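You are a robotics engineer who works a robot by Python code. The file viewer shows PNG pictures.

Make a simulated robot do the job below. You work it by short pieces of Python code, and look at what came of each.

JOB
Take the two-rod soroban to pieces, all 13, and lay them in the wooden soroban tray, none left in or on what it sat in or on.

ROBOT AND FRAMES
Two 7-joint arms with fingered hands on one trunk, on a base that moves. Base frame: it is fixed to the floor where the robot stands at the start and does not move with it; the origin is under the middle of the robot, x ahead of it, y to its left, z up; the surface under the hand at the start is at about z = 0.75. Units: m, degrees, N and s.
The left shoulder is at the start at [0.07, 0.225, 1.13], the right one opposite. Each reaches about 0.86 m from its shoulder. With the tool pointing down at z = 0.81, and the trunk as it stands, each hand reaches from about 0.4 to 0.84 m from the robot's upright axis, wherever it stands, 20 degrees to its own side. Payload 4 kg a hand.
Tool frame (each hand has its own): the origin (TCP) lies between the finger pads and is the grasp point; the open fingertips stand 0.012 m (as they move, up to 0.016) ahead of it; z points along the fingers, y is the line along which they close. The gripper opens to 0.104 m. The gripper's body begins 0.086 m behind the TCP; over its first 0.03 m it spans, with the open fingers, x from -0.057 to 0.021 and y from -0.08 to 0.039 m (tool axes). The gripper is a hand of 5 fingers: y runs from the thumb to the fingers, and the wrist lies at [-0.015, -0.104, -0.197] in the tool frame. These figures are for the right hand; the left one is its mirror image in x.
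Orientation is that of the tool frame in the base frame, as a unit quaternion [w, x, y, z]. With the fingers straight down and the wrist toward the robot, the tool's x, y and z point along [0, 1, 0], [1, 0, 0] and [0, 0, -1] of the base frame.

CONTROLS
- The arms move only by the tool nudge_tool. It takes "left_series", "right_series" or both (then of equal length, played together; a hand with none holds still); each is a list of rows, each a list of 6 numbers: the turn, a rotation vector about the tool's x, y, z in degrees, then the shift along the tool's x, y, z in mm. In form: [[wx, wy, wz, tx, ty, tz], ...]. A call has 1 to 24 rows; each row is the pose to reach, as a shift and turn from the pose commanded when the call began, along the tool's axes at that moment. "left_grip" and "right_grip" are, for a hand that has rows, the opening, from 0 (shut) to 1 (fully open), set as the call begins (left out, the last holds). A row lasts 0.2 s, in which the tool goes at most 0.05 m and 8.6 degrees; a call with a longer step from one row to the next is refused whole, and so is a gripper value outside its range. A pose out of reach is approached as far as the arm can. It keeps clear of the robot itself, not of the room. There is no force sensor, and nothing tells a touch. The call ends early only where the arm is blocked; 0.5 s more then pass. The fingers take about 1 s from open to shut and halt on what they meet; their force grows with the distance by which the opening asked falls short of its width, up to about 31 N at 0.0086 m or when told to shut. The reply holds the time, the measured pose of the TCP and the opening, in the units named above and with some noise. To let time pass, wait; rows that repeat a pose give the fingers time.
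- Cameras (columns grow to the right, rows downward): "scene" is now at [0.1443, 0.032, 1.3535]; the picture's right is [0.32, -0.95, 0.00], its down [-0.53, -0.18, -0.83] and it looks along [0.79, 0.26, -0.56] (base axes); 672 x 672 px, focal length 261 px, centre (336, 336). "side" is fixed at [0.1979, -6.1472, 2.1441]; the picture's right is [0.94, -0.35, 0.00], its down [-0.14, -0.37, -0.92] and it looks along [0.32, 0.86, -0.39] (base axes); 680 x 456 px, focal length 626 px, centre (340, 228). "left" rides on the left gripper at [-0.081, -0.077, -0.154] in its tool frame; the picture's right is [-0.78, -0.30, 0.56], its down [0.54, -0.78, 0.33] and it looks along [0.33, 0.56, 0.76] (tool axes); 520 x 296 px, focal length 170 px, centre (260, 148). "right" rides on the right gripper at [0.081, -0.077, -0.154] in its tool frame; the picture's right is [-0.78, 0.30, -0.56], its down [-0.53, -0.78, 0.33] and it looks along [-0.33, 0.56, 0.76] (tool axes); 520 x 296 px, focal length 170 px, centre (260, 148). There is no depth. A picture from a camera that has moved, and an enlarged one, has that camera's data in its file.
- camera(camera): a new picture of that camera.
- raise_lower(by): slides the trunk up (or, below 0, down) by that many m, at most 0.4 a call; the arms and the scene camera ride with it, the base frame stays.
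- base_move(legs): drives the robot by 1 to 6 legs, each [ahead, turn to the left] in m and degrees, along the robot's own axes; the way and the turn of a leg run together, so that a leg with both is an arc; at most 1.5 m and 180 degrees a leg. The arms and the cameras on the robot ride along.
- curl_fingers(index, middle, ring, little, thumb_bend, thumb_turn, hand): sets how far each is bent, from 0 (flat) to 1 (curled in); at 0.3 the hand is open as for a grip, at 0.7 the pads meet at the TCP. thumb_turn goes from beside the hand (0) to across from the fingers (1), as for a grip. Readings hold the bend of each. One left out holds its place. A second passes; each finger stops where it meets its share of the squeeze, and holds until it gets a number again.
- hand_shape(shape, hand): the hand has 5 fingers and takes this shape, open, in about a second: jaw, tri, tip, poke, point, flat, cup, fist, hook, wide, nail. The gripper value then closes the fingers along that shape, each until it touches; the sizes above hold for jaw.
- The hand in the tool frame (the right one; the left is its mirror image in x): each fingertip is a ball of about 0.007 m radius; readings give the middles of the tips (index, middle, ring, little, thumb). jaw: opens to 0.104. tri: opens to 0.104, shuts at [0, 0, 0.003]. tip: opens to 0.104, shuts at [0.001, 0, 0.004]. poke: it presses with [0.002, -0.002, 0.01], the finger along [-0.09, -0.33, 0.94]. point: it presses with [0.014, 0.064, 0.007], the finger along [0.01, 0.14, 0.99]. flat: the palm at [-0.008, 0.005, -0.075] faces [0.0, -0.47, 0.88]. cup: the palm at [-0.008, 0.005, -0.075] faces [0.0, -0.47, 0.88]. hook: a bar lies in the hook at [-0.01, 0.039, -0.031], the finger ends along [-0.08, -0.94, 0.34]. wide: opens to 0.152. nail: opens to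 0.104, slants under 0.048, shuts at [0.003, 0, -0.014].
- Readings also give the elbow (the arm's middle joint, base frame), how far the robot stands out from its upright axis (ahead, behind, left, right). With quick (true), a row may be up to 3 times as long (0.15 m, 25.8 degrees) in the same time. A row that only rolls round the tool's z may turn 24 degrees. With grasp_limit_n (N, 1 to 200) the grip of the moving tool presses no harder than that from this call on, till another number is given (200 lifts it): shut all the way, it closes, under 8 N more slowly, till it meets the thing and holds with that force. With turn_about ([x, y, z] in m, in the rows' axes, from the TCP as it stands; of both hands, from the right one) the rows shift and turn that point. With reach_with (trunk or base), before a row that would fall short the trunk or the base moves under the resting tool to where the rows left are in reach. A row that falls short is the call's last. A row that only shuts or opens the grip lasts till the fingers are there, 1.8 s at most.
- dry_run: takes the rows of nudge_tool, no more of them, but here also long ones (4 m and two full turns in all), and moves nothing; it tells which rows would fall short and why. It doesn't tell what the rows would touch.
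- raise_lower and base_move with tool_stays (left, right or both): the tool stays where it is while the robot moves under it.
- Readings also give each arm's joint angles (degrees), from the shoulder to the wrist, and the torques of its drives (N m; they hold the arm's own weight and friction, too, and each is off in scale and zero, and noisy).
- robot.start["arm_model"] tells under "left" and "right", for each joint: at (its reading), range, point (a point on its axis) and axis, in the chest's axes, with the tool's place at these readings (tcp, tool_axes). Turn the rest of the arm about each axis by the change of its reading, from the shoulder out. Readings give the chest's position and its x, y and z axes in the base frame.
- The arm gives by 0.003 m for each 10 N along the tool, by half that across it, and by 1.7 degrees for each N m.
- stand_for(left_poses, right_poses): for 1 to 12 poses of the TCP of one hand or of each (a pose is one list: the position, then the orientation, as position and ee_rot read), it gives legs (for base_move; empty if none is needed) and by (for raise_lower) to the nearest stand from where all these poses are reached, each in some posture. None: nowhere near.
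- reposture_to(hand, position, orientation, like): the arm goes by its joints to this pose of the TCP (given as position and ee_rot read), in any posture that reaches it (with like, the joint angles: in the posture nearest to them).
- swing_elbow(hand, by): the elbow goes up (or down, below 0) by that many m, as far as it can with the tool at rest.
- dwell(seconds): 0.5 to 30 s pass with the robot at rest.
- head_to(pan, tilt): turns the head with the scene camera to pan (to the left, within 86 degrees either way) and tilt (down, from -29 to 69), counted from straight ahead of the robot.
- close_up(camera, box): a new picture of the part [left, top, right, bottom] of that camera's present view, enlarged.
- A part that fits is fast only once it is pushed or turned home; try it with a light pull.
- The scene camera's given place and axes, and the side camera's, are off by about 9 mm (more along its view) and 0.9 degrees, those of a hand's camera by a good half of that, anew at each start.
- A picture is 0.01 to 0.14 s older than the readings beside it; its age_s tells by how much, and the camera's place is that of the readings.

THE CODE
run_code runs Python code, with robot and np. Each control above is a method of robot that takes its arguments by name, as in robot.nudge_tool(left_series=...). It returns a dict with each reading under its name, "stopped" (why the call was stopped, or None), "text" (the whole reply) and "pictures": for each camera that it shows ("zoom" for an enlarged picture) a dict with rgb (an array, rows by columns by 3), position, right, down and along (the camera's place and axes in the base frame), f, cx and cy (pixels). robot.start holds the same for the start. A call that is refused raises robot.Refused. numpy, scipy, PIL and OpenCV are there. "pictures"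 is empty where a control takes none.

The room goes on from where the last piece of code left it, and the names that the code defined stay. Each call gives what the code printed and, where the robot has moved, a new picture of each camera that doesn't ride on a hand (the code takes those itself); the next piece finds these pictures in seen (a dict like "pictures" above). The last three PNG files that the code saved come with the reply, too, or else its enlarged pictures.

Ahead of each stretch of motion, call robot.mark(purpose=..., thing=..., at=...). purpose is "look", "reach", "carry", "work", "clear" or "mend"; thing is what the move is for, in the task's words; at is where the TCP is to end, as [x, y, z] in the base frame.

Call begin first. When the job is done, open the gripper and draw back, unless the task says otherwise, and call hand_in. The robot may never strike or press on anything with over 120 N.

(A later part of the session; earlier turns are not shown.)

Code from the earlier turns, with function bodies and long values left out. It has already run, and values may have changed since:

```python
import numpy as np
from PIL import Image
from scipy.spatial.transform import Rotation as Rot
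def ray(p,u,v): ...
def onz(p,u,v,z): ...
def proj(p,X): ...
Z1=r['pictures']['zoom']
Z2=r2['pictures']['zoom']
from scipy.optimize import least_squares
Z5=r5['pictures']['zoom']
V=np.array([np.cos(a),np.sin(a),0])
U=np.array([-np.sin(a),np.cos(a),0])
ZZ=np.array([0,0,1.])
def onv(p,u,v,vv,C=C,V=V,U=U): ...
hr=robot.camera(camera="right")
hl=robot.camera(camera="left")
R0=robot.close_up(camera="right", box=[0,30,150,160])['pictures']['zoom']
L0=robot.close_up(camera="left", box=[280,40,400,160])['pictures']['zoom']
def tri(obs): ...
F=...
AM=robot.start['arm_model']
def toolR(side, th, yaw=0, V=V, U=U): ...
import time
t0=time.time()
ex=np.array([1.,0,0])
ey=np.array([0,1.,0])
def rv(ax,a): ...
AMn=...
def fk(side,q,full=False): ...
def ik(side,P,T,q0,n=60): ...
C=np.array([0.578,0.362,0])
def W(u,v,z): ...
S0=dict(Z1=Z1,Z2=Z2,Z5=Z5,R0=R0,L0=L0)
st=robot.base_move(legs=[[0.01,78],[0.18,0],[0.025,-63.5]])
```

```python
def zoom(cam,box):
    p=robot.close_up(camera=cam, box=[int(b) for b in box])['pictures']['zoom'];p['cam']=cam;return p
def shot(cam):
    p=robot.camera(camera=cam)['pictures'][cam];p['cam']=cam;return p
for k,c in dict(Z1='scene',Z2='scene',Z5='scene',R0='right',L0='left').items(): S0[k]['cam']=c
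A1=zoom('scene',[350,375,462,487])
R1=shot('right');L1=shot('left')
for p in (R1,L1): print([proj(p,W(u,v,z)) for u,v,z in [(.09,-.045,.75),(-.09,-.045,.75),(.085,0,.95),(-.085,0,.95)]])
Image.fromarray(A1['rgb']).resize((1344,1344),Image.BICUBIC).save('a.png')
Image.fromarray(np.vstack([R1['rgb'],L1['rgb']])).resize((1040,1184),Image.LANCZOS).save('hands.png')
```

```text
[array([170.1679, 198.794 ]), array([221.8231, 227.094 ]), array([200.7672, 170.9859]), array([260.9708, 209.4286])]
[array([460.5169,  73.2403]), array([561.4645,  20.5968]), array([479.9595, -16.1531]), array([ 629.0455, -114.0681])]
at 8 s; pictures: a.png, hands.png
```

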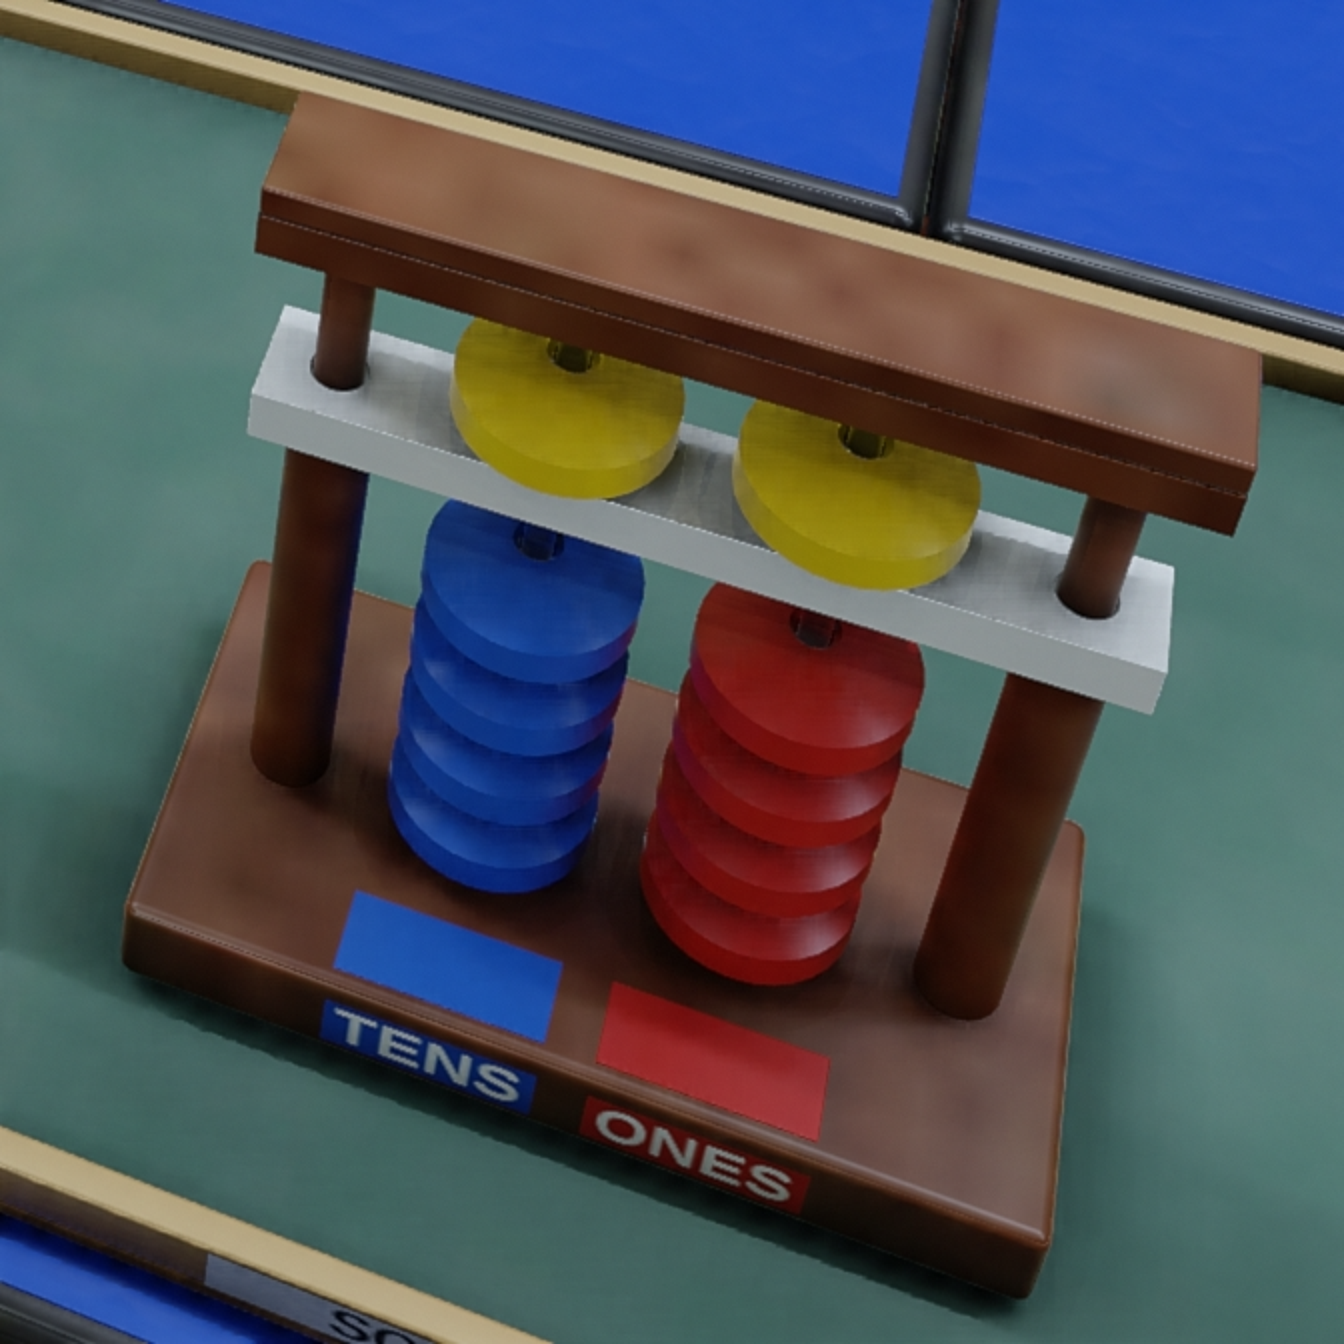

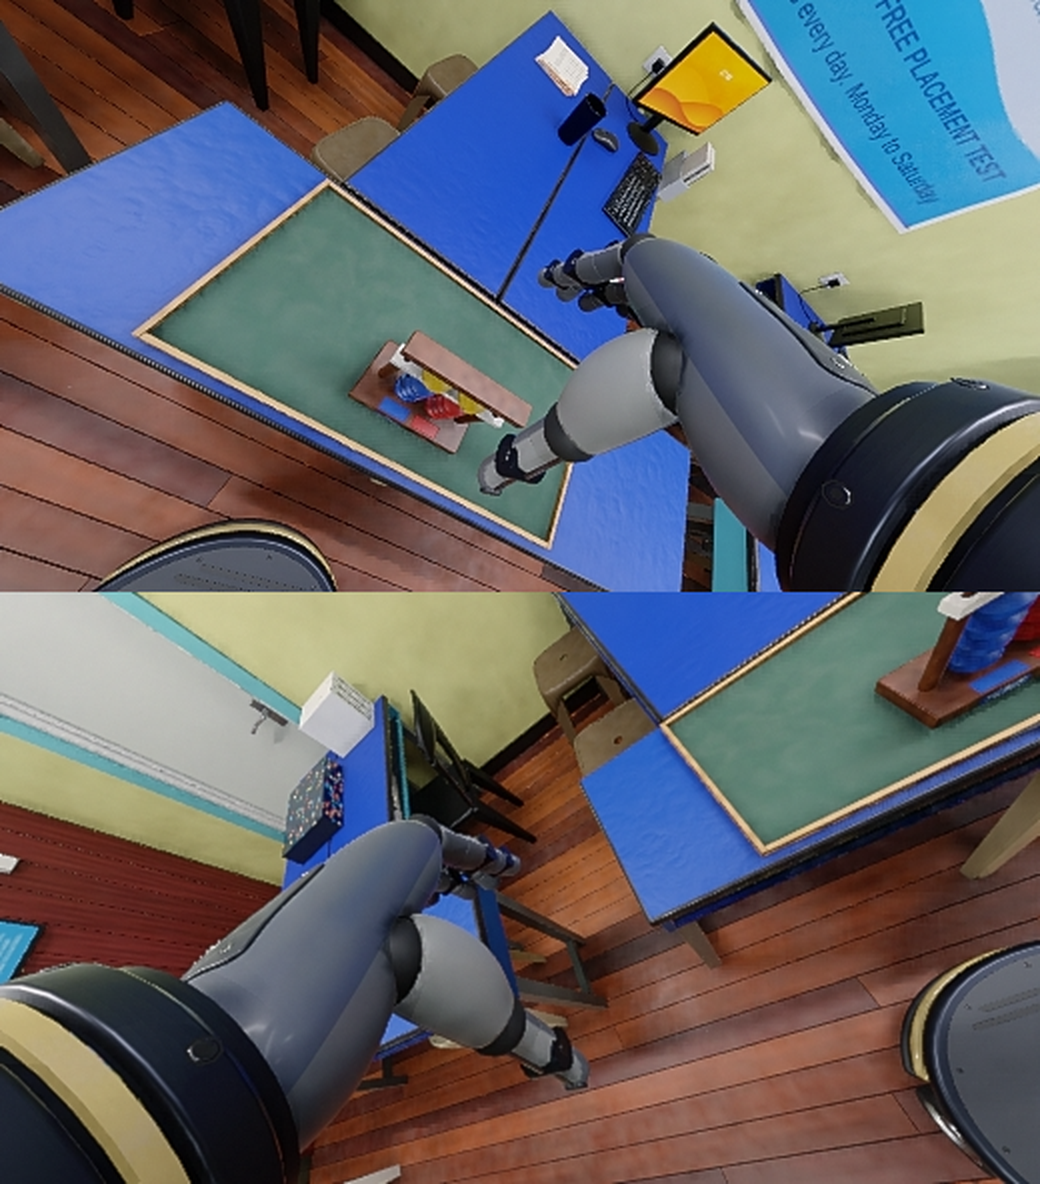

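```python
R1z=zoom('right',[165,155,285,235]); L1z=zoom('left',[420,0,520,75])
def up(p,k=2): 
    im=Image.fromarray(p['rgb']);return np.array(im.resize((im.width*k,im.height*k),Image.BICUBIC))
Image.fromarray(np.vstack([up(R1z),up(L1z)])).save('a.png')
Image.fromarray(np.vstack([up(R0),up(L0)])).save('b.png')
def tips(st,side):
    q=st[side+'_ee_rot'];T=Rot.from_quat([q[1],q[2],q[3],q[0]]).as_matrix()
    return np.array(st[side+'_position'])+np.array(st[side+'_fingertips'])@T.T
import cv2
A2=zoom('scene',[350,255,462,367]);A3=zoom('scene',[0,250,125,375])
ims=[]
for p,side in ((A2,'right'),(A3,'left')):
    im=p['rgb'].copy()
    for X in tips(st,side):
        x=proj(p,X);rad=0.007*p['f']/((X-p['position'])@p['along']);cv2.circle(im,(int(x[0]),int(x[1])),int(rad),(255,255,0),1);print(side,x,rad)
    ims.append(im)
Image.fromarray(np.hstack(ims)).save('c.png')
```

```text
right [356.7109 287.8056] 24.52507357002211
right [420.3296 296.8367] 24.723401768551216
right [483.6379 296.3047] 25.079482263800138
right [558.3122 241.6454] 26.03141088518903
right [337.519  511.5837] 31.03778960445144
left [635.4051 289.4343] 22.007232128630964
left [600.4877 283.8489] 21.73520726852204
left [558.7311 265.7448] 21.573884990200124
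left [485.3674 205.1662] 22.033379251538562
left [160.4878 482.1264] 27.67831691158396
at 8 s; pictures: a.png, b.png, c.png
```

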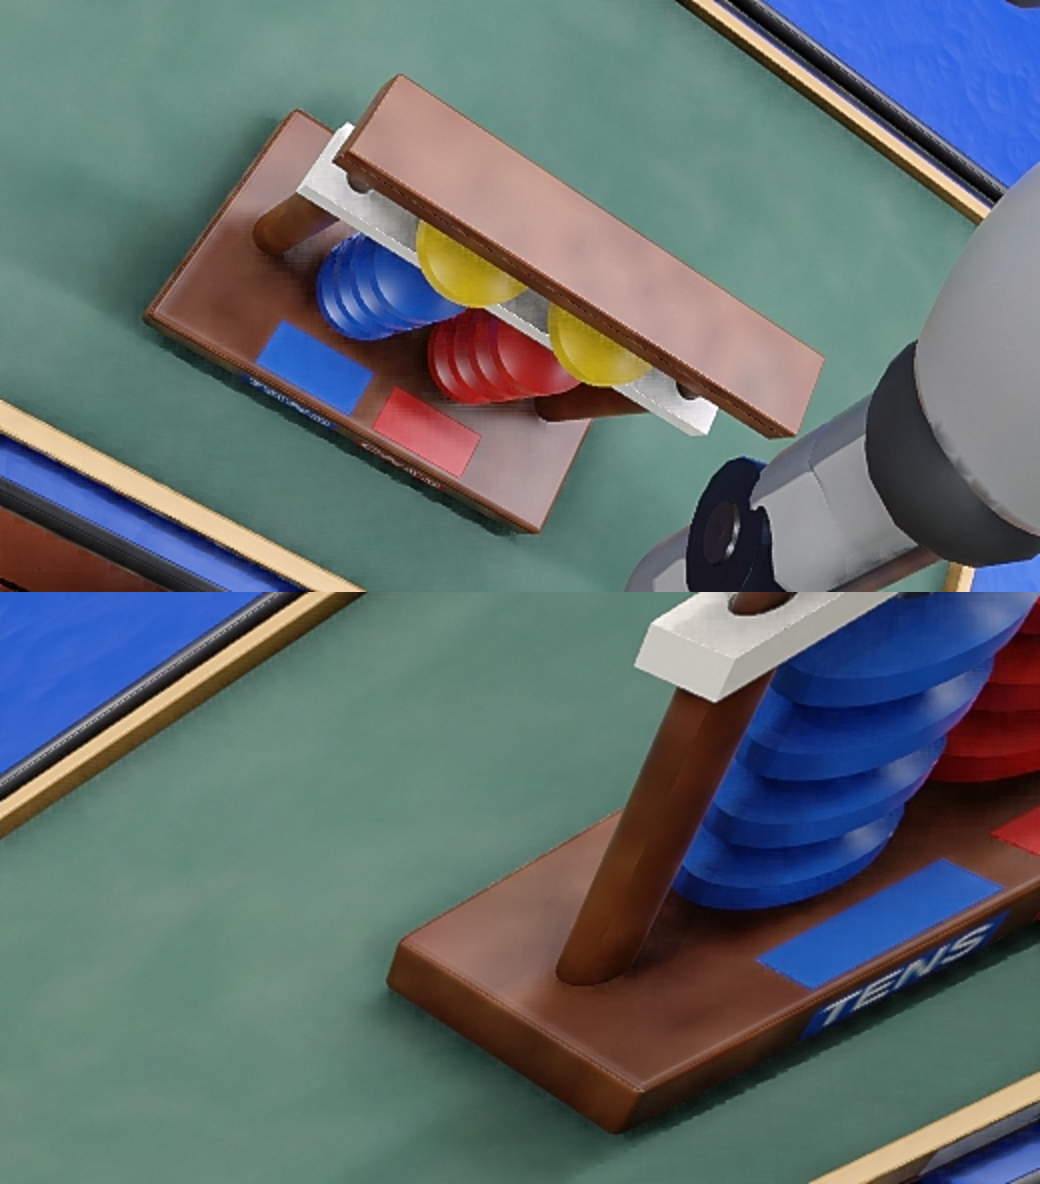

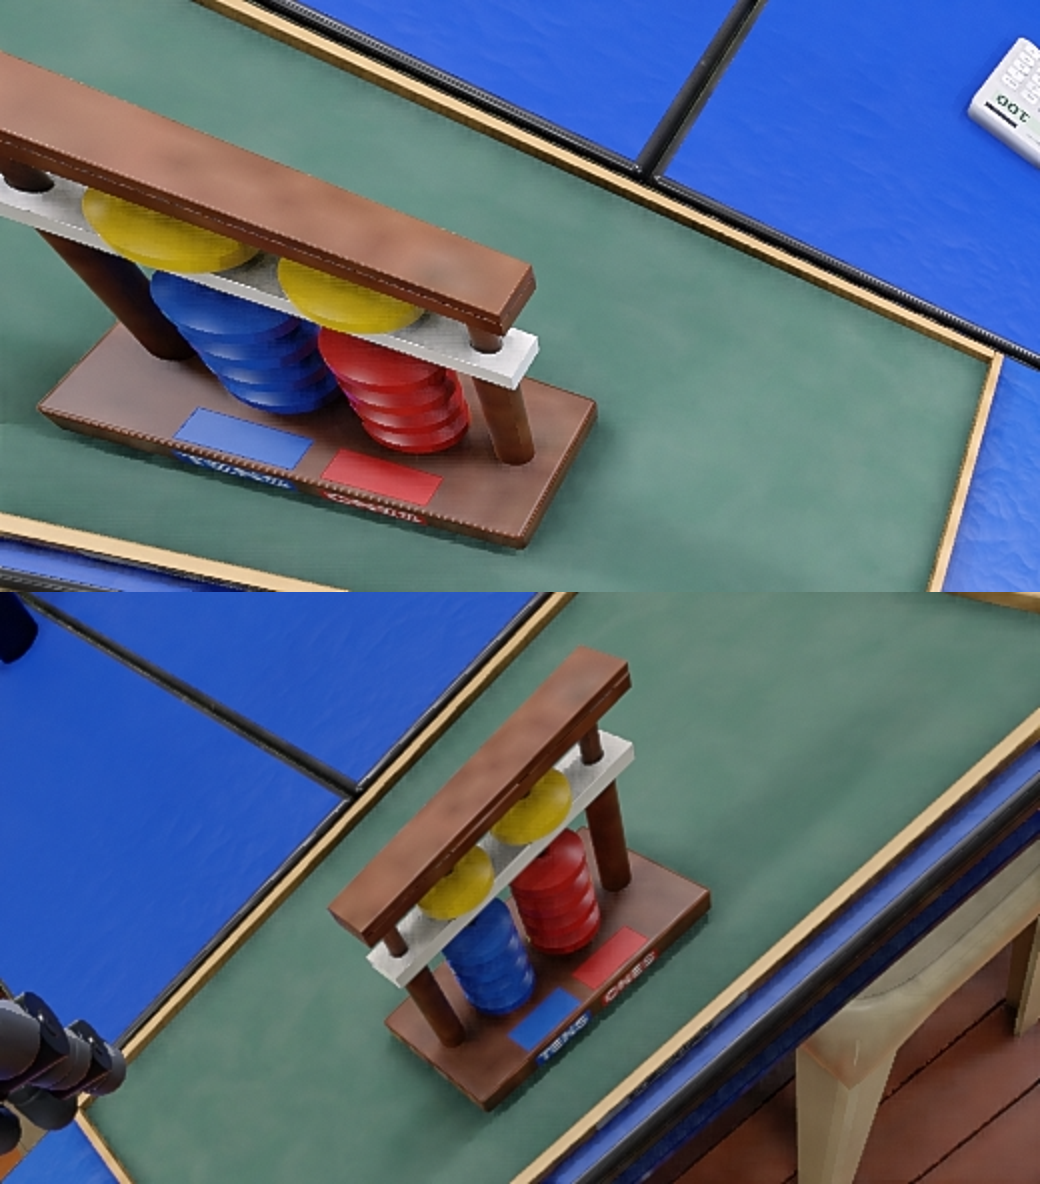

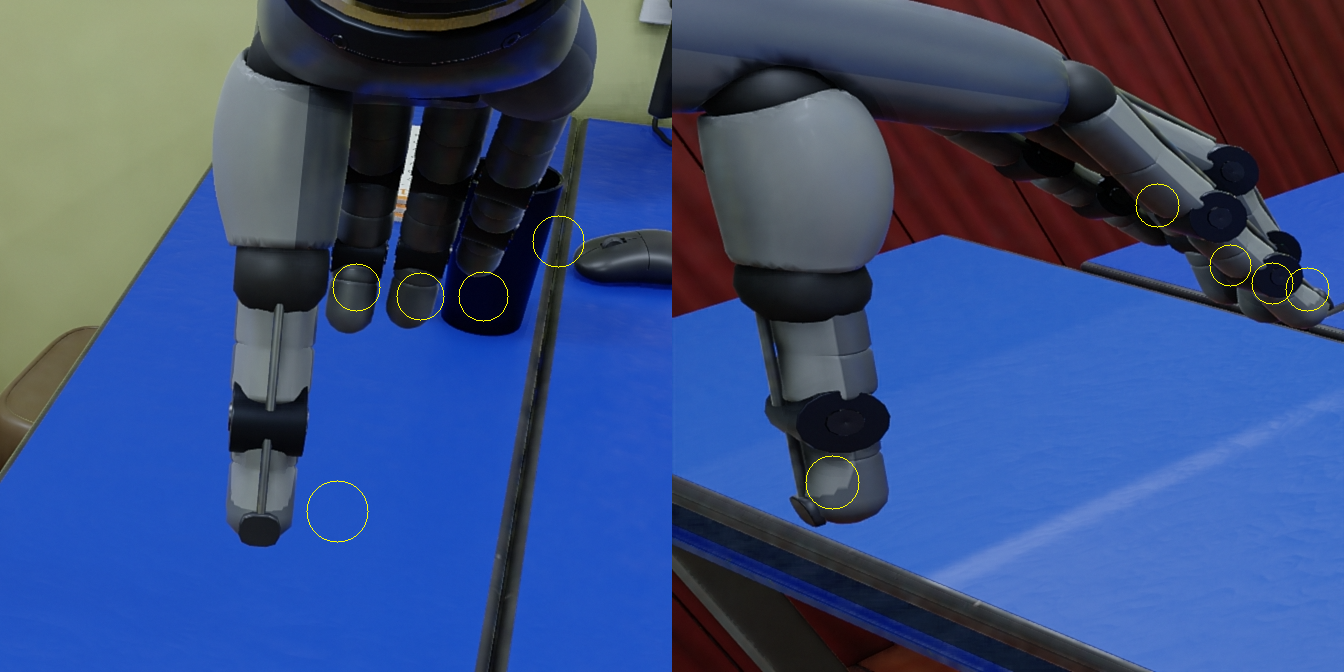

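```python
P0=dict(x=.578,y=.362,yaw=np.radians(14.4),zb=.772,capz=.172,caph=.016,capL=.083,capW=.013,bmz=.117,bmh=.012,bmL=.082,bmW=.012,bL=.09,bW=.045,bh=.018,
 pu0=.004,pu1=.048,pv0=-.04,pv1=-.022,tl=.31,tr=-.315,tf=-.105,tb=.205,tz=-.007,tyaw=0.,du_c=0,dv_c=0,du_b=0,dv_b=0)
PK=list(P0)
def mpt(P,n):
    Vv=np.array([np.cos(P['yaw']),np.sin(P['yaw']),0]);Uu=np.array([-Vv[1],Vv[0],0]);O=np.array([P['x'],P['y'],P['zb']])
    k,c=n.split('_');f=c[0]=='F';l=c[1]=='L';su=1 if l else -1;sv=-1 if f else 1;low=len(c)>2
    if k=='cap': u,v,z=su*P['capL']+P['du_c'],sv*P['capW']+P['dv_c'],P['capz']-low*P['caph']
    if k=='bm': u,v,z=su*P['bmL']+P['du_b'],sv*P['bmW']+P['dv_b'],P['bmz']-low*P['bmh']
    if k=='base': u,v,z=su*P['bL'],sv*P['bW'],-low*P['bh']
    if k=='blue': u,v,z=(P['pu1'] if l else P['pu0']),(P['pv0'] if f else P['pv1']),0.0003
    if k=='red': u,v,z=(-P['pu0'] if l else -P['pu1']),(P['pv0'] if f else P['pv1']),0.0003
    if k=='tray':
        u,v,z=(P['tl'] if l else P['tr']),(P['tf'] if f else P['tb']),P['tz'];u,v=u+P['tyaw']*v,v-P['tyaw']*u
    return O+Uu*u+Vv*v+ZZ*z
OBS=[]  # (view, name or xyz, u, v, sigma px)
VIEWS=[]
def add(p,d,k=1,oy=0,ox=0,sig=1.0):
    VIEWS.append(p);i=len(VIEWS)-1
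    for n,(u,v) in (d.items() if isinstance(d,dict) else d):
        s=sig*(2 if isinstance(n,str) and n.startswith('base') else 1)
        OBS.append((i,n,(u-ox)/k,(v-oy)/k,s))
add(A1,dict(cap_FL=(262,188),cap_BL=(299,93),cap_BR=(1262,353),cap_FR=(1255,470),cap_FLb=(255,251),cap_FRb=(1233,535),bm_FL=(252,391),bm_BL=(285,305),bm_BR=(1173,567),bm_FR=(1167,673),bm_FLb=(248,434),bm_FRb=(1153,713),
 blue_BL=(357,890),blue_BR=(562,962),blue_FR=(546,1043),blue_FL=(333,967),red_BL=(613,982),red_BR=(830,1058),red_FR=(818,1141),red_FL=(597,1061),base_FL=(125,907),base_FR=(1050,1243),base_BR=(1085,824),base_BL=(254,559),base_FLb=(121,966),base_FRb=(1030,1301)),2)
add(R1z,dict(cap_BL=(399,73),cap_FL=(346,150),cap_FR=(797,435),cap_BR=(826,357),bm_BL=(348,123),bm_FL=(302,188),bm_FR=(706,434),bm_FRb=(694,435),blue_BL=(283,320),blue_BR=(372,373),blue_FR=(348,416),blue_FL=(256,363),red_BL=(395,387),red_BR=(481,437),red_FR=(460,478),red_FL=(372,429),base_BL=(295,108),base_FL=(146,316),base_FR=(541,533)),2)
add(L1z,dict(bm_BL=(652,624),bm_FL=(735,658),bm_BLb=(635,665),bm_FLb=(716,702),blue_BL=(758,960),blue_BR=(944,858),blue_FR=(1003,888),blue_FL=(812,989),red_BL=(991,833),base_BL=(401,940),base_FL=(640,1093),base_BLb=(386,983),base_FLb=(617,1135)),2,592)
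add(R0,dict(cap_BR=(532,265),cap_FR=(503,314),cap_FRb=(501,335),bm_BR=(538,338),bm_FR=(517,374),bm_FRb=(514,389),blue_BL=(199,407),blue_BR=(313,440),blue_FR=(293,471),blue_FL=(175,438),red_BL=(339,448),red_BR=(442,478),red_FR=(426,508),red_FL=(321,478),base_FL=(38,406),base_FR=(524,540),base_BR=(598,401),tray_BR=(1003,354)),2)
add(L0,dict(cap_BL=(329,909),cap_FL=(364,934),cap_BR=(581,645),cap_FR=(627,661),bm_BL=(367,957),bm_FL=(392,978),bm_FR=(633,745),bm_BR=(606,729),blue_BL=(509,1035),blue_BR=(563,990),blue_FR=(581,1003),blue_FL=(527,1051),red_BL=(573,973),red_BR=(626,926),red_FR=(647,938),red_FL=(594,990),base_BL=(386,1020),base_FL=(484,1098),base_FR=(710,891)),2,592)
add(Z5,dict(cap_FL=(21,147),cap_BL=(55,93),cap_BR=(587,116),cap_FR=(573,172),cap_FLb=(29,189),cap_FRb=(572,213),bm_FL=(67,280),bm_FR=(587,305),bm_BL=(96,233),bm_BR=(596,257),bm_FLb=(74,309),bm_FRb=(583,334),blue_BL=(224,577),blue_BR=(346,584),blue_FR=(332,627),blue_FL=(206,619),red_BL=(375,586),red_BR=(498,593),red_FR=(488,636),red_FL=(361,629)),sig=1.5)
add(Z2,dict(tray_FL=(36,380),tray_FR=(607,414),tray_BR=(592,224),tray_BL=(177,205)),sig=1.5)
add(R1,dict(tray_FL=(133,333),tray_BL=(328,180),tray_FR=(549,547)),2,sig=0.8)
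add(L1,dict(tray_BL=(660,725),tray_FL=(762,855)),2,592,sig=0.8)
p=hr['pictures']['right'];p['cam']='right';add(p,dict(tray_BR=(440,217),tray_FR=(398,378)),2,sig=0.8)
p=hl['pictures']['left'];p['cam']='left';add(p,dict(tray_BR=(729,637),tray_FR=(942,680),tray_FL=(583,1000)),2,592,sig=0.8)
p=seen['scene'];p['cam']='scene';add(p,dict(tray_FL=(269,440),tray_BL=(320,366),tray_BR=(532,422),tray_FR=(566,556)),sig=1.0)
tR=tips(st,'right');tL=tips(st,'left')
add(A2,[(tR[4],(260,513)),(tR[1],(351,309)),(tR[2],(410,304))],sig=4)
add(A3,[(tL[4],(185,493))],sig=5,ox=0)
CAMS=['scene','right','left'];CAL={c:np.zeros(6) for c in CAMS}
def corr(p,cal=None,extra=None):
    c=(cal or CAL)[p['cam']];c=c if extra is None else c+extra
    M=np.column_stack([p['right'],p['down'],p['along']]);M2=M@Rot.from_rotvec(c[:3]).as_matrix()
    q=dict(p);q.update(position=np.array(p['position'])+M@c[3:],right=M2[:,0],down=M2[:,1],along=M2[:,2]);return q
def BA(verbose=True):
    global PM,CAL
    n=len(PK);nv=len(VIEWS)
    def un(x): return dict(zip(PK,x[:n])),{c:x[n+6*i:n+6*i+6] for i,c in enumerate(CAMS)},x[n+18:].reshape(nv,6)
    def res(x):
        P,cal,ev=un(x);vs=[corr(p,cal,ev[i]) for i,p in enumerate(VIEWS)];r=[]
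        for i,nm,u,v,s in OBS: r+=list((proj(vs[i],mpt(P,nm) if isinstance(nm,str) else nm)-[u,v])/s)
        for c in CAMS:
            k=1 if c=='scene' else .55; r+=list(cal[c][:3]/np.radians(.7*k))+list(cal[c][3:]/(np.array([.007,.007,.01])*k))
        r+=list((ev/np.array([.0012]*3+[.0004]*3)).ravel())
        r+=[P[k]/.0007 for k in('du_c','dv_c','du_b','dv_b')]
        return np.array(r)
    x0=np.r_[[P0[k] for k in PK],np.zeros(18+6*nv)]
    s=least_squares(res,x0,x_scale=1e-3,loss='soft_l1',f_scale=2,max_nfev=25)
    PM,CAL,ev=un(s.x);sd=np.sqrt(np.diag(np.linalg.inv(s.jac.T@s.jac)))
    if verbose:
        print({k:(round(PM[k],4),round(sd[i],4)) for i,k in enumerate(PK)})
        for c in CAMS: print(c,np.degrees(CAL[c][:3]),CAL[c][3:]*1000)
        rr=s.fun[:2*len(OBS)].reshape(-1,2);print('rms',np.sqrt((rr**2).mean()))
        for o,e in zip(OBS,rr):
            if np.abs(e).max()>2.2: print(o[0],o[1],e)
        print('view errs',np.round(np.c_[np.degrees(ev[:,:3]),ev[:,3:]*1000],2))
BA()
```

```text
{'x': (np.float64(0.5763), np.float64(0.0023)), 'y': (np.float64(0.3614), np.float64(0.0015)), 'yaw': (np.float64(0.2454), np.float64(0.0023)), 'zb': (np.float64(0.7816), np.float64(0.0023)), 'capz': (np.float64(0.173), np.float64(0.0008)), 'caph': (np.float64(0.0159), np.float64(0.0003)), 'capL': (np.float64(0.0838), np.float64(0.0003)), 'capW': (np.float64(0.0135), np.float64(0.0002)), 'bmz': (np.float64(0.1183), np.float64(0.0006)), 'bmh': (np.float64(0.0115), np.float64(0.0003)), 'bmL': (np.float64(0.082), np.float64(0.0003)), 'bmW': (np.float64(0.0118), np.float64(0.0001)), 'bL': (np.float64(0.0893), np.float64(0.0004)), 'bW': (np.float64(0.0468), np.float64(0.0004)), 'bh': (np.float64(0.02), np.float64(0.0009)), 'pu0': (np.float64(0.0051), np.float64(0.0001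)), 'pu1': (np.float64(0.047), np.float64(0.0002)), 'pv0': (np.float64(-0.0435), np.float64(0.0003)), 'pv1': (np.float64(-0.0258), np.float64(0.0003)), 'tl': (np.float64(0.32), np.float64(0.0015)), 'tr': (np.float64(-0.3201), np.float64(0.0015)), 'tf': (np.float64(-0.0973), np.float64(0.0011)), 'tb': (np.float64(0.2236), np.float64(0.0023)), 'tz': (np.float64(-0.0164), np.float64(0.0021)), 'tyaw': (np.float64(0.0004), np.float64(0.0022)), 'du_c': (np.float64(0.0001), np.float64(0.0002)), 'dv_c': (np.float64(-0.0), np.float64(0.0005)), 'du_b': (np.float64(-0.0001), np.float64(0.0002)), 'dv_b': (np.float64(0.0001), np.float64(0.0004))}
scene [0.6377 0.6356 0.2845] [  8.309    3.4016 -20.1799]
right [-0.0423 -0.3755  0.11  ] [-4.3634  3.0191 -2.1336]
left [-0.3057 -0.1053 -0.0912] [-3.6107  0.6145  0.6858]
rms 0.73860508602995
3 bm_FR [-2.2204  1.5411]
4 bm_BR [-5.1881 -0.6639]
5 cap_FR [-2.4706 -0.242 ]
5 bm_FR [-4.0324  0.4379]
view errs [[ 0.01 -0.    0.03  0.08 -0.02 -0.09]
 [ 0.04  0.02  0.03  0.05 -0.19  0.11]
 [-0.06  0.01  0.07  0.08  0.25  0.07]
 [-0.04 -0.03 -0.03 -0.1   0.25 -0.06]
 [ 0.05  0.01 -0.05 -0.05 -0.21 -0.08]
 [ 0.05  0.02 -0.05 -0.05 -0.08  0.08]
 [ 0.01 -0.   -0.01  0.02 -0.02  0.04]
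 [ 0.01  0.01  0.    0.04 -0.04 -0.03]
 [-0.01 -0.   -0.   -0.    0.    0.02]
 [-0.   -0.01  0.   -0.03  0.02 -0.03]
 [ 0.01 -0.02 -0.02 -0.07 -0.03 -0.  ]
 [-0.04  0.01  0.03  0.01  0.1  -0.03]
 [-0.02 -0.    0.    0.02  0.04  0.02]
 [ 0.   -0.02  0.   -0.04 -0.02 -0.05]]
at 8 s; pictures: none, as the robot has not moved
```

```python
from scipy.interpolate import PchipInterpolator
def setframe():
    global C,V,U,ZB
    C=np.array([PM['x'],PM['y'],0]);V=np.array([np.cos(PM['yaw']),np.sin(PM['yaw']),0]);U=np.array([-V[1],V[0],0]);ZB=PM['zb']
setframe()
def W(u,v,z): return C+U*u+V*v+ZZ*z
def uvz(X): X=np.asarray(X);return np.stack([(X-C)@U,(X-C)@V,X[...,2]],-1)
def TR(side,th,yaw=0): return toolR(side,th,yaw,V,U)
def pose(st,side):
    q=st[side+'_ee_rot'];return np.array(st[side+'_position']),Rot.from_quat([q[1],q[2],q[3],q[0]]).as_matrix()
CMD={s:pose(st,s) for s in('left','right')}
def path(start,wps,step=0.035,rstep=6.5,n=None,ease=True):
    # smooth path through waypoints [(P,T,(slow))]; returns list of poses
    Ps=[start[0]]+[w[0] for w in wps];T0=start[1]
    rs=[np.zeros(3)]+[Rot.from_matrix(T0.T@w[1]).as_rotvec() for w in wps]
    d=[max(np.linalg.norm(Ps[i+1]-Ps[i])/(wps[i][2] if len(wps[i])>2 else step),np.degrees(np.linalg.norm(rs[i+1]-rs[i]))/rstep,1e-3) for i in range(len(wps))]
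    s=np.r_[0,np.cumsum(d)];f=PchipInterpolator(s,np.c_[np.array(Ps),np.array(rs)])
    N=n or int(np.ceil(s[-1]))+(2 if ease else 0)
    w=np.ones(N)
    if ease and N>=4: w[0]=.45;w[-1]=.3;w[-2]=.7;w[1]=.85
    t=np.cumsum(w)/w.sum()*s[-1]
    return [(x[:3],T0@Rot.from_rotvec(x[3:]).as_matrix()) for x in f(t)]
def rows(side,ps):
    P,T=CMD[side];return [list(map(float,np.r_[np.degrees(Rot.from_matrix(T.T@t).as_rotvec()),1000*T.T@(p-P)])) for p,t in ps]
def plan(**wp):
    ps={s:path(CMD[s],w) for s,w in wp.items()};N=max(len(p) for p in ps.values())
    return {s:path(CMD[s],w,n=N) for s,w in wp.items()}
def play(ps,**kw):
    global st
    N=max(len(p) for p in ps.values());ps={s:p+[p[-1]]*(N-len(p)) for s,p in ps.items()}
    for i in range(0,N,24):
        st=robot.nudge_tool(**{s+'_series':rows(s,p[i:i+24]) for s,p in ps.items()},**kw)
        for s,p in ps.items(): CMD[s]=p[i:i+24][-1]
        if st['stopped']:
            print('STOPPED',st['stopped']);print(st['text'])
            for s in ps: CMD[s]=pose(st,s)
            raise RuntimeError('stopped')
    for s in ps: rep(s)
def rep(s):
    P,T=pose(st,s);print(s,'uvz',uvz(P),'err mm',np.round(1000*(uvz(P)-uvz(CMD[s][0])),1),'rot err',np.round(np.degrees(Rot.from_matrix(T@CMD[s][1].T).as_rotvec()),2),'q',st[s+'_joint angles'],'elbow',uvz(st[s+'_elbow']),'t',st['clock'])
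def dry(ps):
    r=robot.dry_run(**{s+'_series':rows(s,p[:24]) for s,p in ps.items()});print({s:len(p) for s,p in ps.items()},r['text'])
print(uvz(CMD['left'][0]),uvz(CMD['right'][0]))
ps=plan(left=[(W(.27,-.04,.95),TR('left',50)),(W(.135,0,.855),TR('left',75))],right=[(W(0,0,ZB+.173+.03),TR('right',0))])
dry(ps)
```

```text
[ 0.5188 -0.24    1.1539] [ 0.0477 -0.0433  1.1547]
{'left': 18, 'right': 18} every row is in reach
left fingertips at the last pose, as now bent (base frame): [[0.601, 0.503, 0.86], [0.601, 0.507, 0.843], [0.6, 0.515, 0.828], [0.591, 0.536, 0.818], [0.487, 0.477, 0.854]]
right fingertips at the last pose, as now bent (base frame): [[0.63, 0.382, 0.982], [0.636, 0.365, 0.981], [0.64, 0.349, 0.985], [0.641, 0.334, 1.004], [0.518, 0.347, 0.983]]
at 8 s; pictures: scene, side
```

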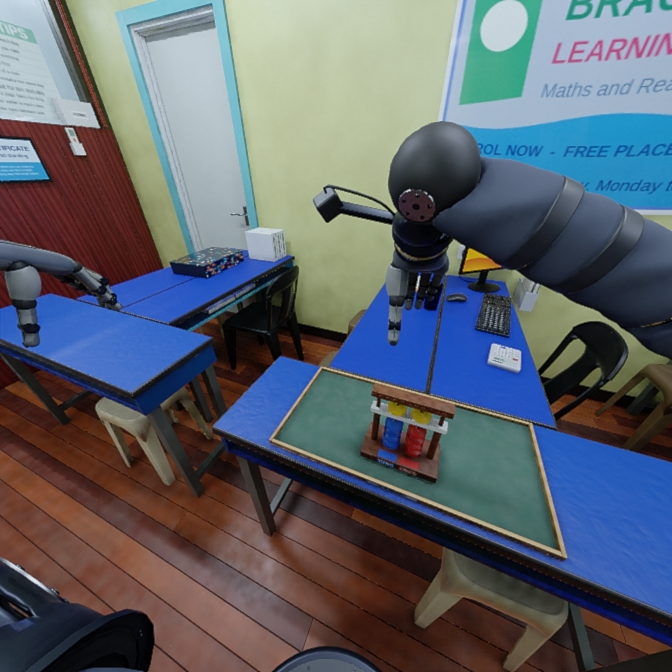

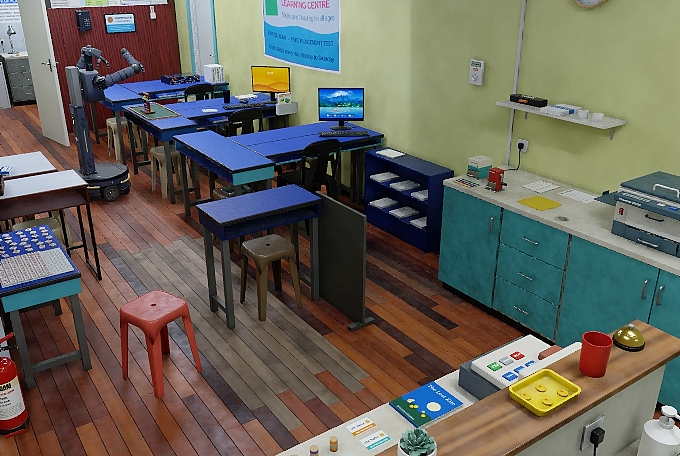

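```python
def mark(p,t,X): robot.mark(purpose=p,thing=t,at=[round(float(x),4) for x in X])
mark('reach','top bar of the soroban',W(0,0,ZB+.203))
play(ps,grasp_limit_n=20)
def box(p,pts,m=8):
    xy=np.array([proj(corr(p),X) for X in pts]);h,w=p['rgb'].shape[:2]
    lo=np.maximum(xy.min(0)-m,0);hi=np.minimum(xy.max(0)+m,[w,h]);return [lo[0],lo[1],hi[0],hi[1]]
def sor(): return [W(u,v,z) for u in(-.09,.09) for v,z in[(-.047,ZB-.02),(.047,ZB),(0,ZB+.175)]]
R2=shot('right');L2=shot('left')
R2z=zoom('right',box(R2,sor()));L2z=zoom('left',box(L2,sor()))
Image.fromarray(np.vstack([up(R2),up(L2)])).save('a.png')
Image.fromarray(np.vstack([up(R2z),up(L2z)])).save('b.png')
```

```text
left uvz [0.136  0.0008 0.853 ] err mm [ 1.   0.8 -2. ] rot err [ 0.15  0.16 -0.14] q [15.7, 29.2, -14.4, 91.1, 96.2, -48.0, 15.4] elbow [ 0.366  -0.4088  0.8579] t 12.9
right uvz [ 0.0002 -0.0011  0.9844] err mm [ 0.2 -1.1 -0.2] rot err [-0.32 -0.04  0.32] q [95.9, 21.4, -88.0, 103.8, -120.5, 90.3, -94.4] elbow [-0.3242 -0.1433  1.165 ] t 12.9
at 13 s; pictures: scene, side, a.png, b.png
```

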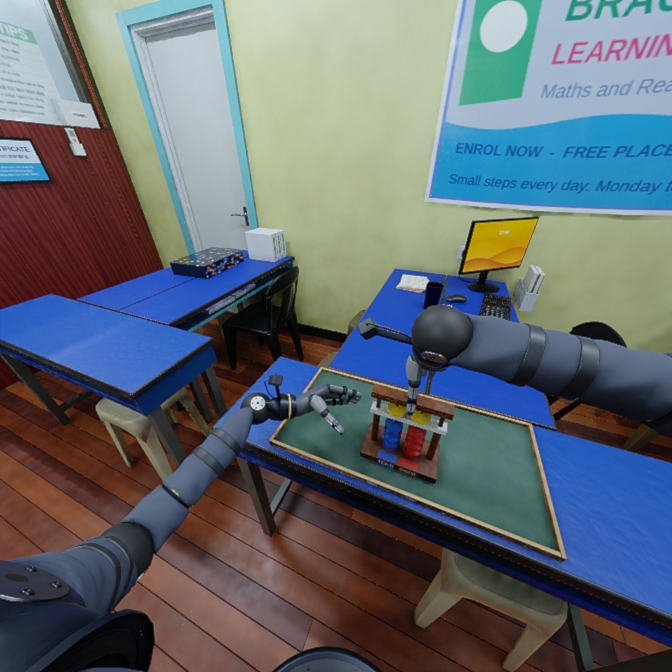

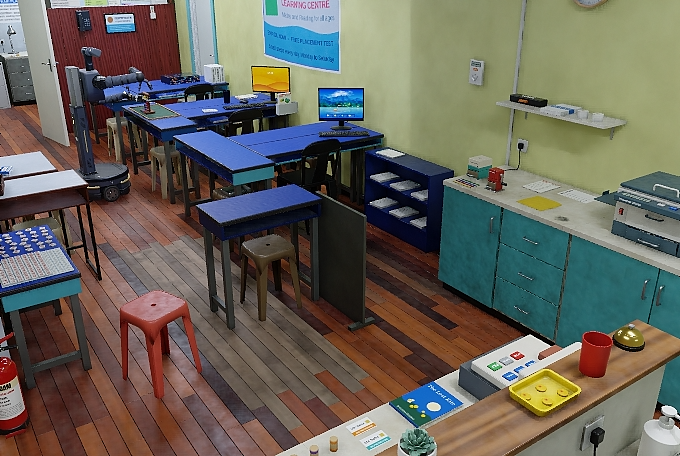

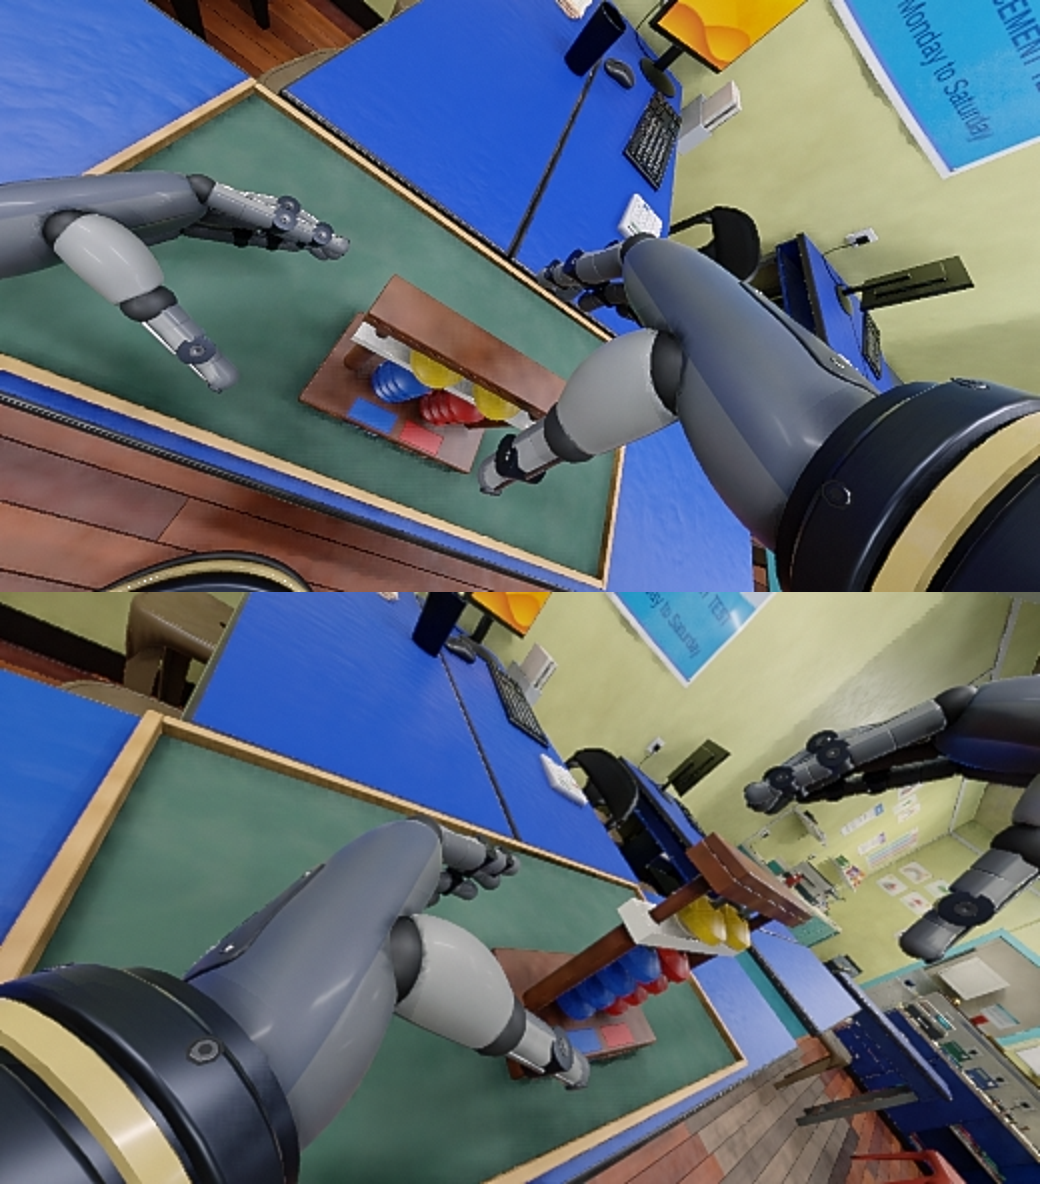

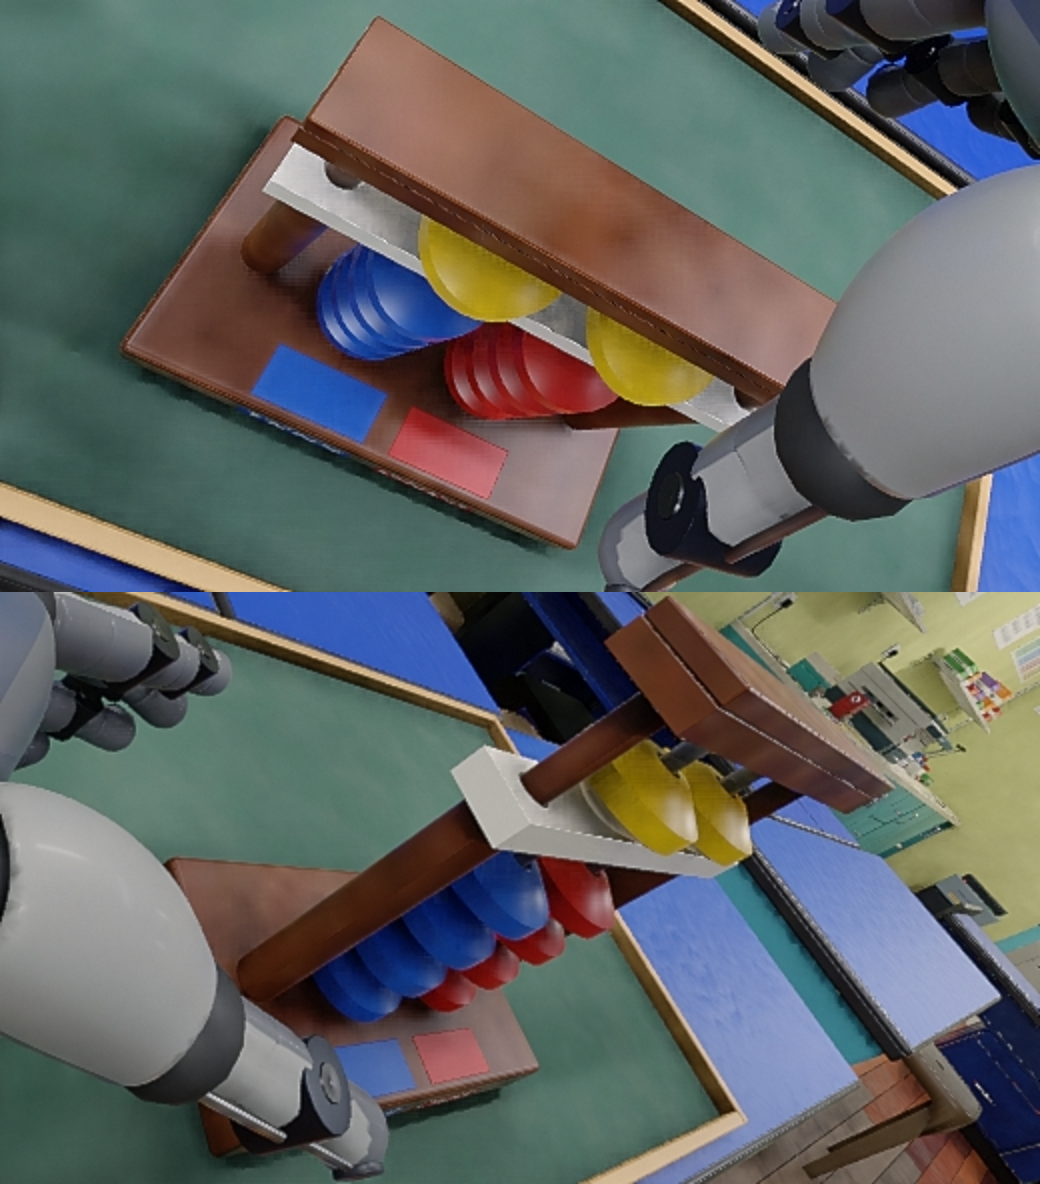

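```python
add(R2z,dict(cap_BL=(378,15),cap_FL=(308,118),cap_FLb=(294,136),bm_FL=(271,179),bm_FLb=(262,189),blue_BL=(280,345),blue_BR=(387,397),blue_FR=(361,443),blue_FL=(251,391),red_BL=(411,407),red_BR=(508,452),red_FR=(488,499),red_FL=(388,452),base_FL=(120,348),base_FR=(574,549),base_BL=(285,113)),2)
add(L2z,dict(cap_BL=(668,595),cap_BLb=(606,642),cap_FL=(746,686),cap_FLb=(680,738),cap_FR=(893,787),cap_FRb=(845,814),bm_BL=(486,745),bm_BLb=(451,770),bm_FL=(531,823),bm_FLb=(494,849),bm_FRb=(713,878),blue_BR=(398,1039),blue_FR=(416,1088),red_BL=(413,1037),red_BR=(469,1029),red_FR=(489,1072),red_FL=(431,1085),base_FR=(539,1067),base_BL=(166,857),tray_FR=(747,1120)),2,592)
add(R2,dict(tray_BL=(253,79)),2,sig=.8); add(L2,dict(tray_BL=(148,710)),2,592,sig=.8)
BA();setframe()
def drawtips(p,sides,k=1):
    im=up(p,k).copy();q=corr(p)
    for side in sides:
        for X in tips(st,side):
            x=proj(q,X)*k;rad=k*0.007*p['f']/((X-q['position'])@q['along'])
            if rad>0: cv2.circle(im,(int(x[0]*16),int(x[1]*16)),int(rad*16),(255,255,0),1,cv2.LINE_AA,4)
    return im
tR=tips(st,'right');tL=tips(st,'left')
R2t=zoom('right',box(R2,tL,14));L2t=zoom('left',box(L2,tR[[0,1,4]],20))
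A4=zoom('scene',[320,345,432,457])
Image.fromarray(np.vstack([drawtips(R2t,['left'],2),drawtips(L2t,['right'],2)])).save('a.png')
Image.fromarray(drawtips(A4,['left','right'],2)).save('b.png')
for p,t in((R2t,tL),(L2t,tR),(A4,tL),(A4,tR)): print([np.round(2*proj(corr(p),X)).tolist() for X in t])
```

```text
{'x': (np.float64(0.5767), np.float64(0.0017)), 'y': (np.float64(0.3622), np.float64(0.0008)), 'yaw': (np.float64(0.245), np.float64(0.0017)), 'zb': (np.float64(0.7803), np.float64(0.0012)), 'capz': (np.float64(0.173), np.float64(0.0005)), 'caph': (np.float64(0.0158), np.float64(0.0003)), 'capL': (np.float64(0.0838), np.float64(0.0002)), 'capW': (np.float64(0.0135), np.float64(0.0001)), 'bmz': (np.float64(0.1184), np.float64(0.0004)), 'bmh': (np.float64(0.0115), np.float64(0.0003)), 'bmL': (np.float64(0.0821), np.float64(0.0002)), 'bmW': (np.float64(0.0118), np.float64(0.0001)), 'bL': (np.float64(0.0894), np.float64(0.0003)), 'bW': (np.float64(0.0468), np.float64(0.0003)), 'bh': (np.float64(0.0199), np.float64(0.0009)), 'pu0': (np.float64(0.0051), np.float64(0.0001)), 'pu1': (np.float64(0.047), np.float64(0.0002)), 'pv0': (np.float64(-0.0435), np.float64(0.0003)), 'pv1': (np.float64(-0.026), np.float64(0.0003)), 'tl': (np.float64(0.3194), np.float64(0.0011)), 'tr': (np.float64(-0.3195), np.float64(0.0012)), 'tf': (np.float64(-0.0983), np.float64(0.0008)), 'tb': (np.float64(0.2218), np.float64(0.0016)), 'tz': (np.float64(-0.0142), np.float64(0.0011)), 'tyaw': (np.float64(-0.0001), np.float64(0.0019)), 'du_c': (np.float64(0.0001), np.float64(0.0002)), 'dv_c': (np.float64(0.0001), np.float64(0.0004)), 'du_b': (np.float64(-0.0), np.float64(0.0002)), 'dv_b': (np.float64(0.0001), np.float64(0.0003))}
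scene [0.6352 0.6195 0.3027] [  8.1038   3.6936 -19.3043]
right [-0.0504 -0.2685  0.0759] [-6.1562  2.6489 -2.212 ]
left [-0.0983  0.1197 -0.0667] [-4.6664  1.8223  5.2292]
rms 0.7354297259109258
4 bm_BR [-5.1832 -0.936 ]
5 cap_FR [-2.5888 -0.1347]
5 bm_FR [-4.1222  0.5051]
view errs [[-0.   -0.01  0.03  0.04  0.03 -0.03]
 [ 0.06  0.02  0.04  0.12 -0.34  0.23]
 [-0.06 -0.02  0.09  0.06  0.22  0.03]
 [-0.05 -0.03 -0.01 -0.01  0.23 -0.  ]
 [ 0.02  0.   -0.03 -0.1  -0.1  -0.17]
 [ 0.02  0.01 -0.06 -0.08 -0.01  0.1 ]
 [ 0.01 -0.01 -0.   -0.01 -0.04  0.04]
 [ 0.    0.01  0.01  0.03 -0.04 -0.05]
 [-0.    0.01 -0.    0.02 -0.   -0.  ]
 [-0.01 -0.02  0.   -0.05  0.03 -0.04]
 [ 0.   -0.01 -0.02 -0.06 -0.   -0.05]
 [-0.04  0.02  0.03  0.02  0.09 -0.04]
 [ 0.    0.02  0.    0.12 -0.03 -0.02]
 [ 0.   -0.03  0.01 -0.07 -0.03 -0.08]
 [-0.02  0.01 -0.04 -0.15  0.15 -0.14]
 [ 0.04  0.01 -0.03  0.01 -0.1   0.16]
 [ 0.   -0.    0.   -0.01 -0.01 -0.01]
 [-0.01  0.01  0.    0.04  0.02  0.05]]
[[709.0, 93.0], [689.0, 111.0], [655.0, 118.0], [563.0, 89.0], [338.0, 507.0]]
[[312.0, 104.0], [326.0, 126.0], [354.0, 138.0], [439.0, 109.0], [732.0, 492.0]]
[[470.0, 593.0], [452.0, 640.0], [417.0, 678.0], [315.0, 685.0], [265.0, 1026.0]]
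[[1140.0, 315.0], [1239.0, 337.0], [1336.0, 348.0], [1449.0, 290.0], [1082.0, 782.0]]
at 13 s; pictures: a.png, b.png
```

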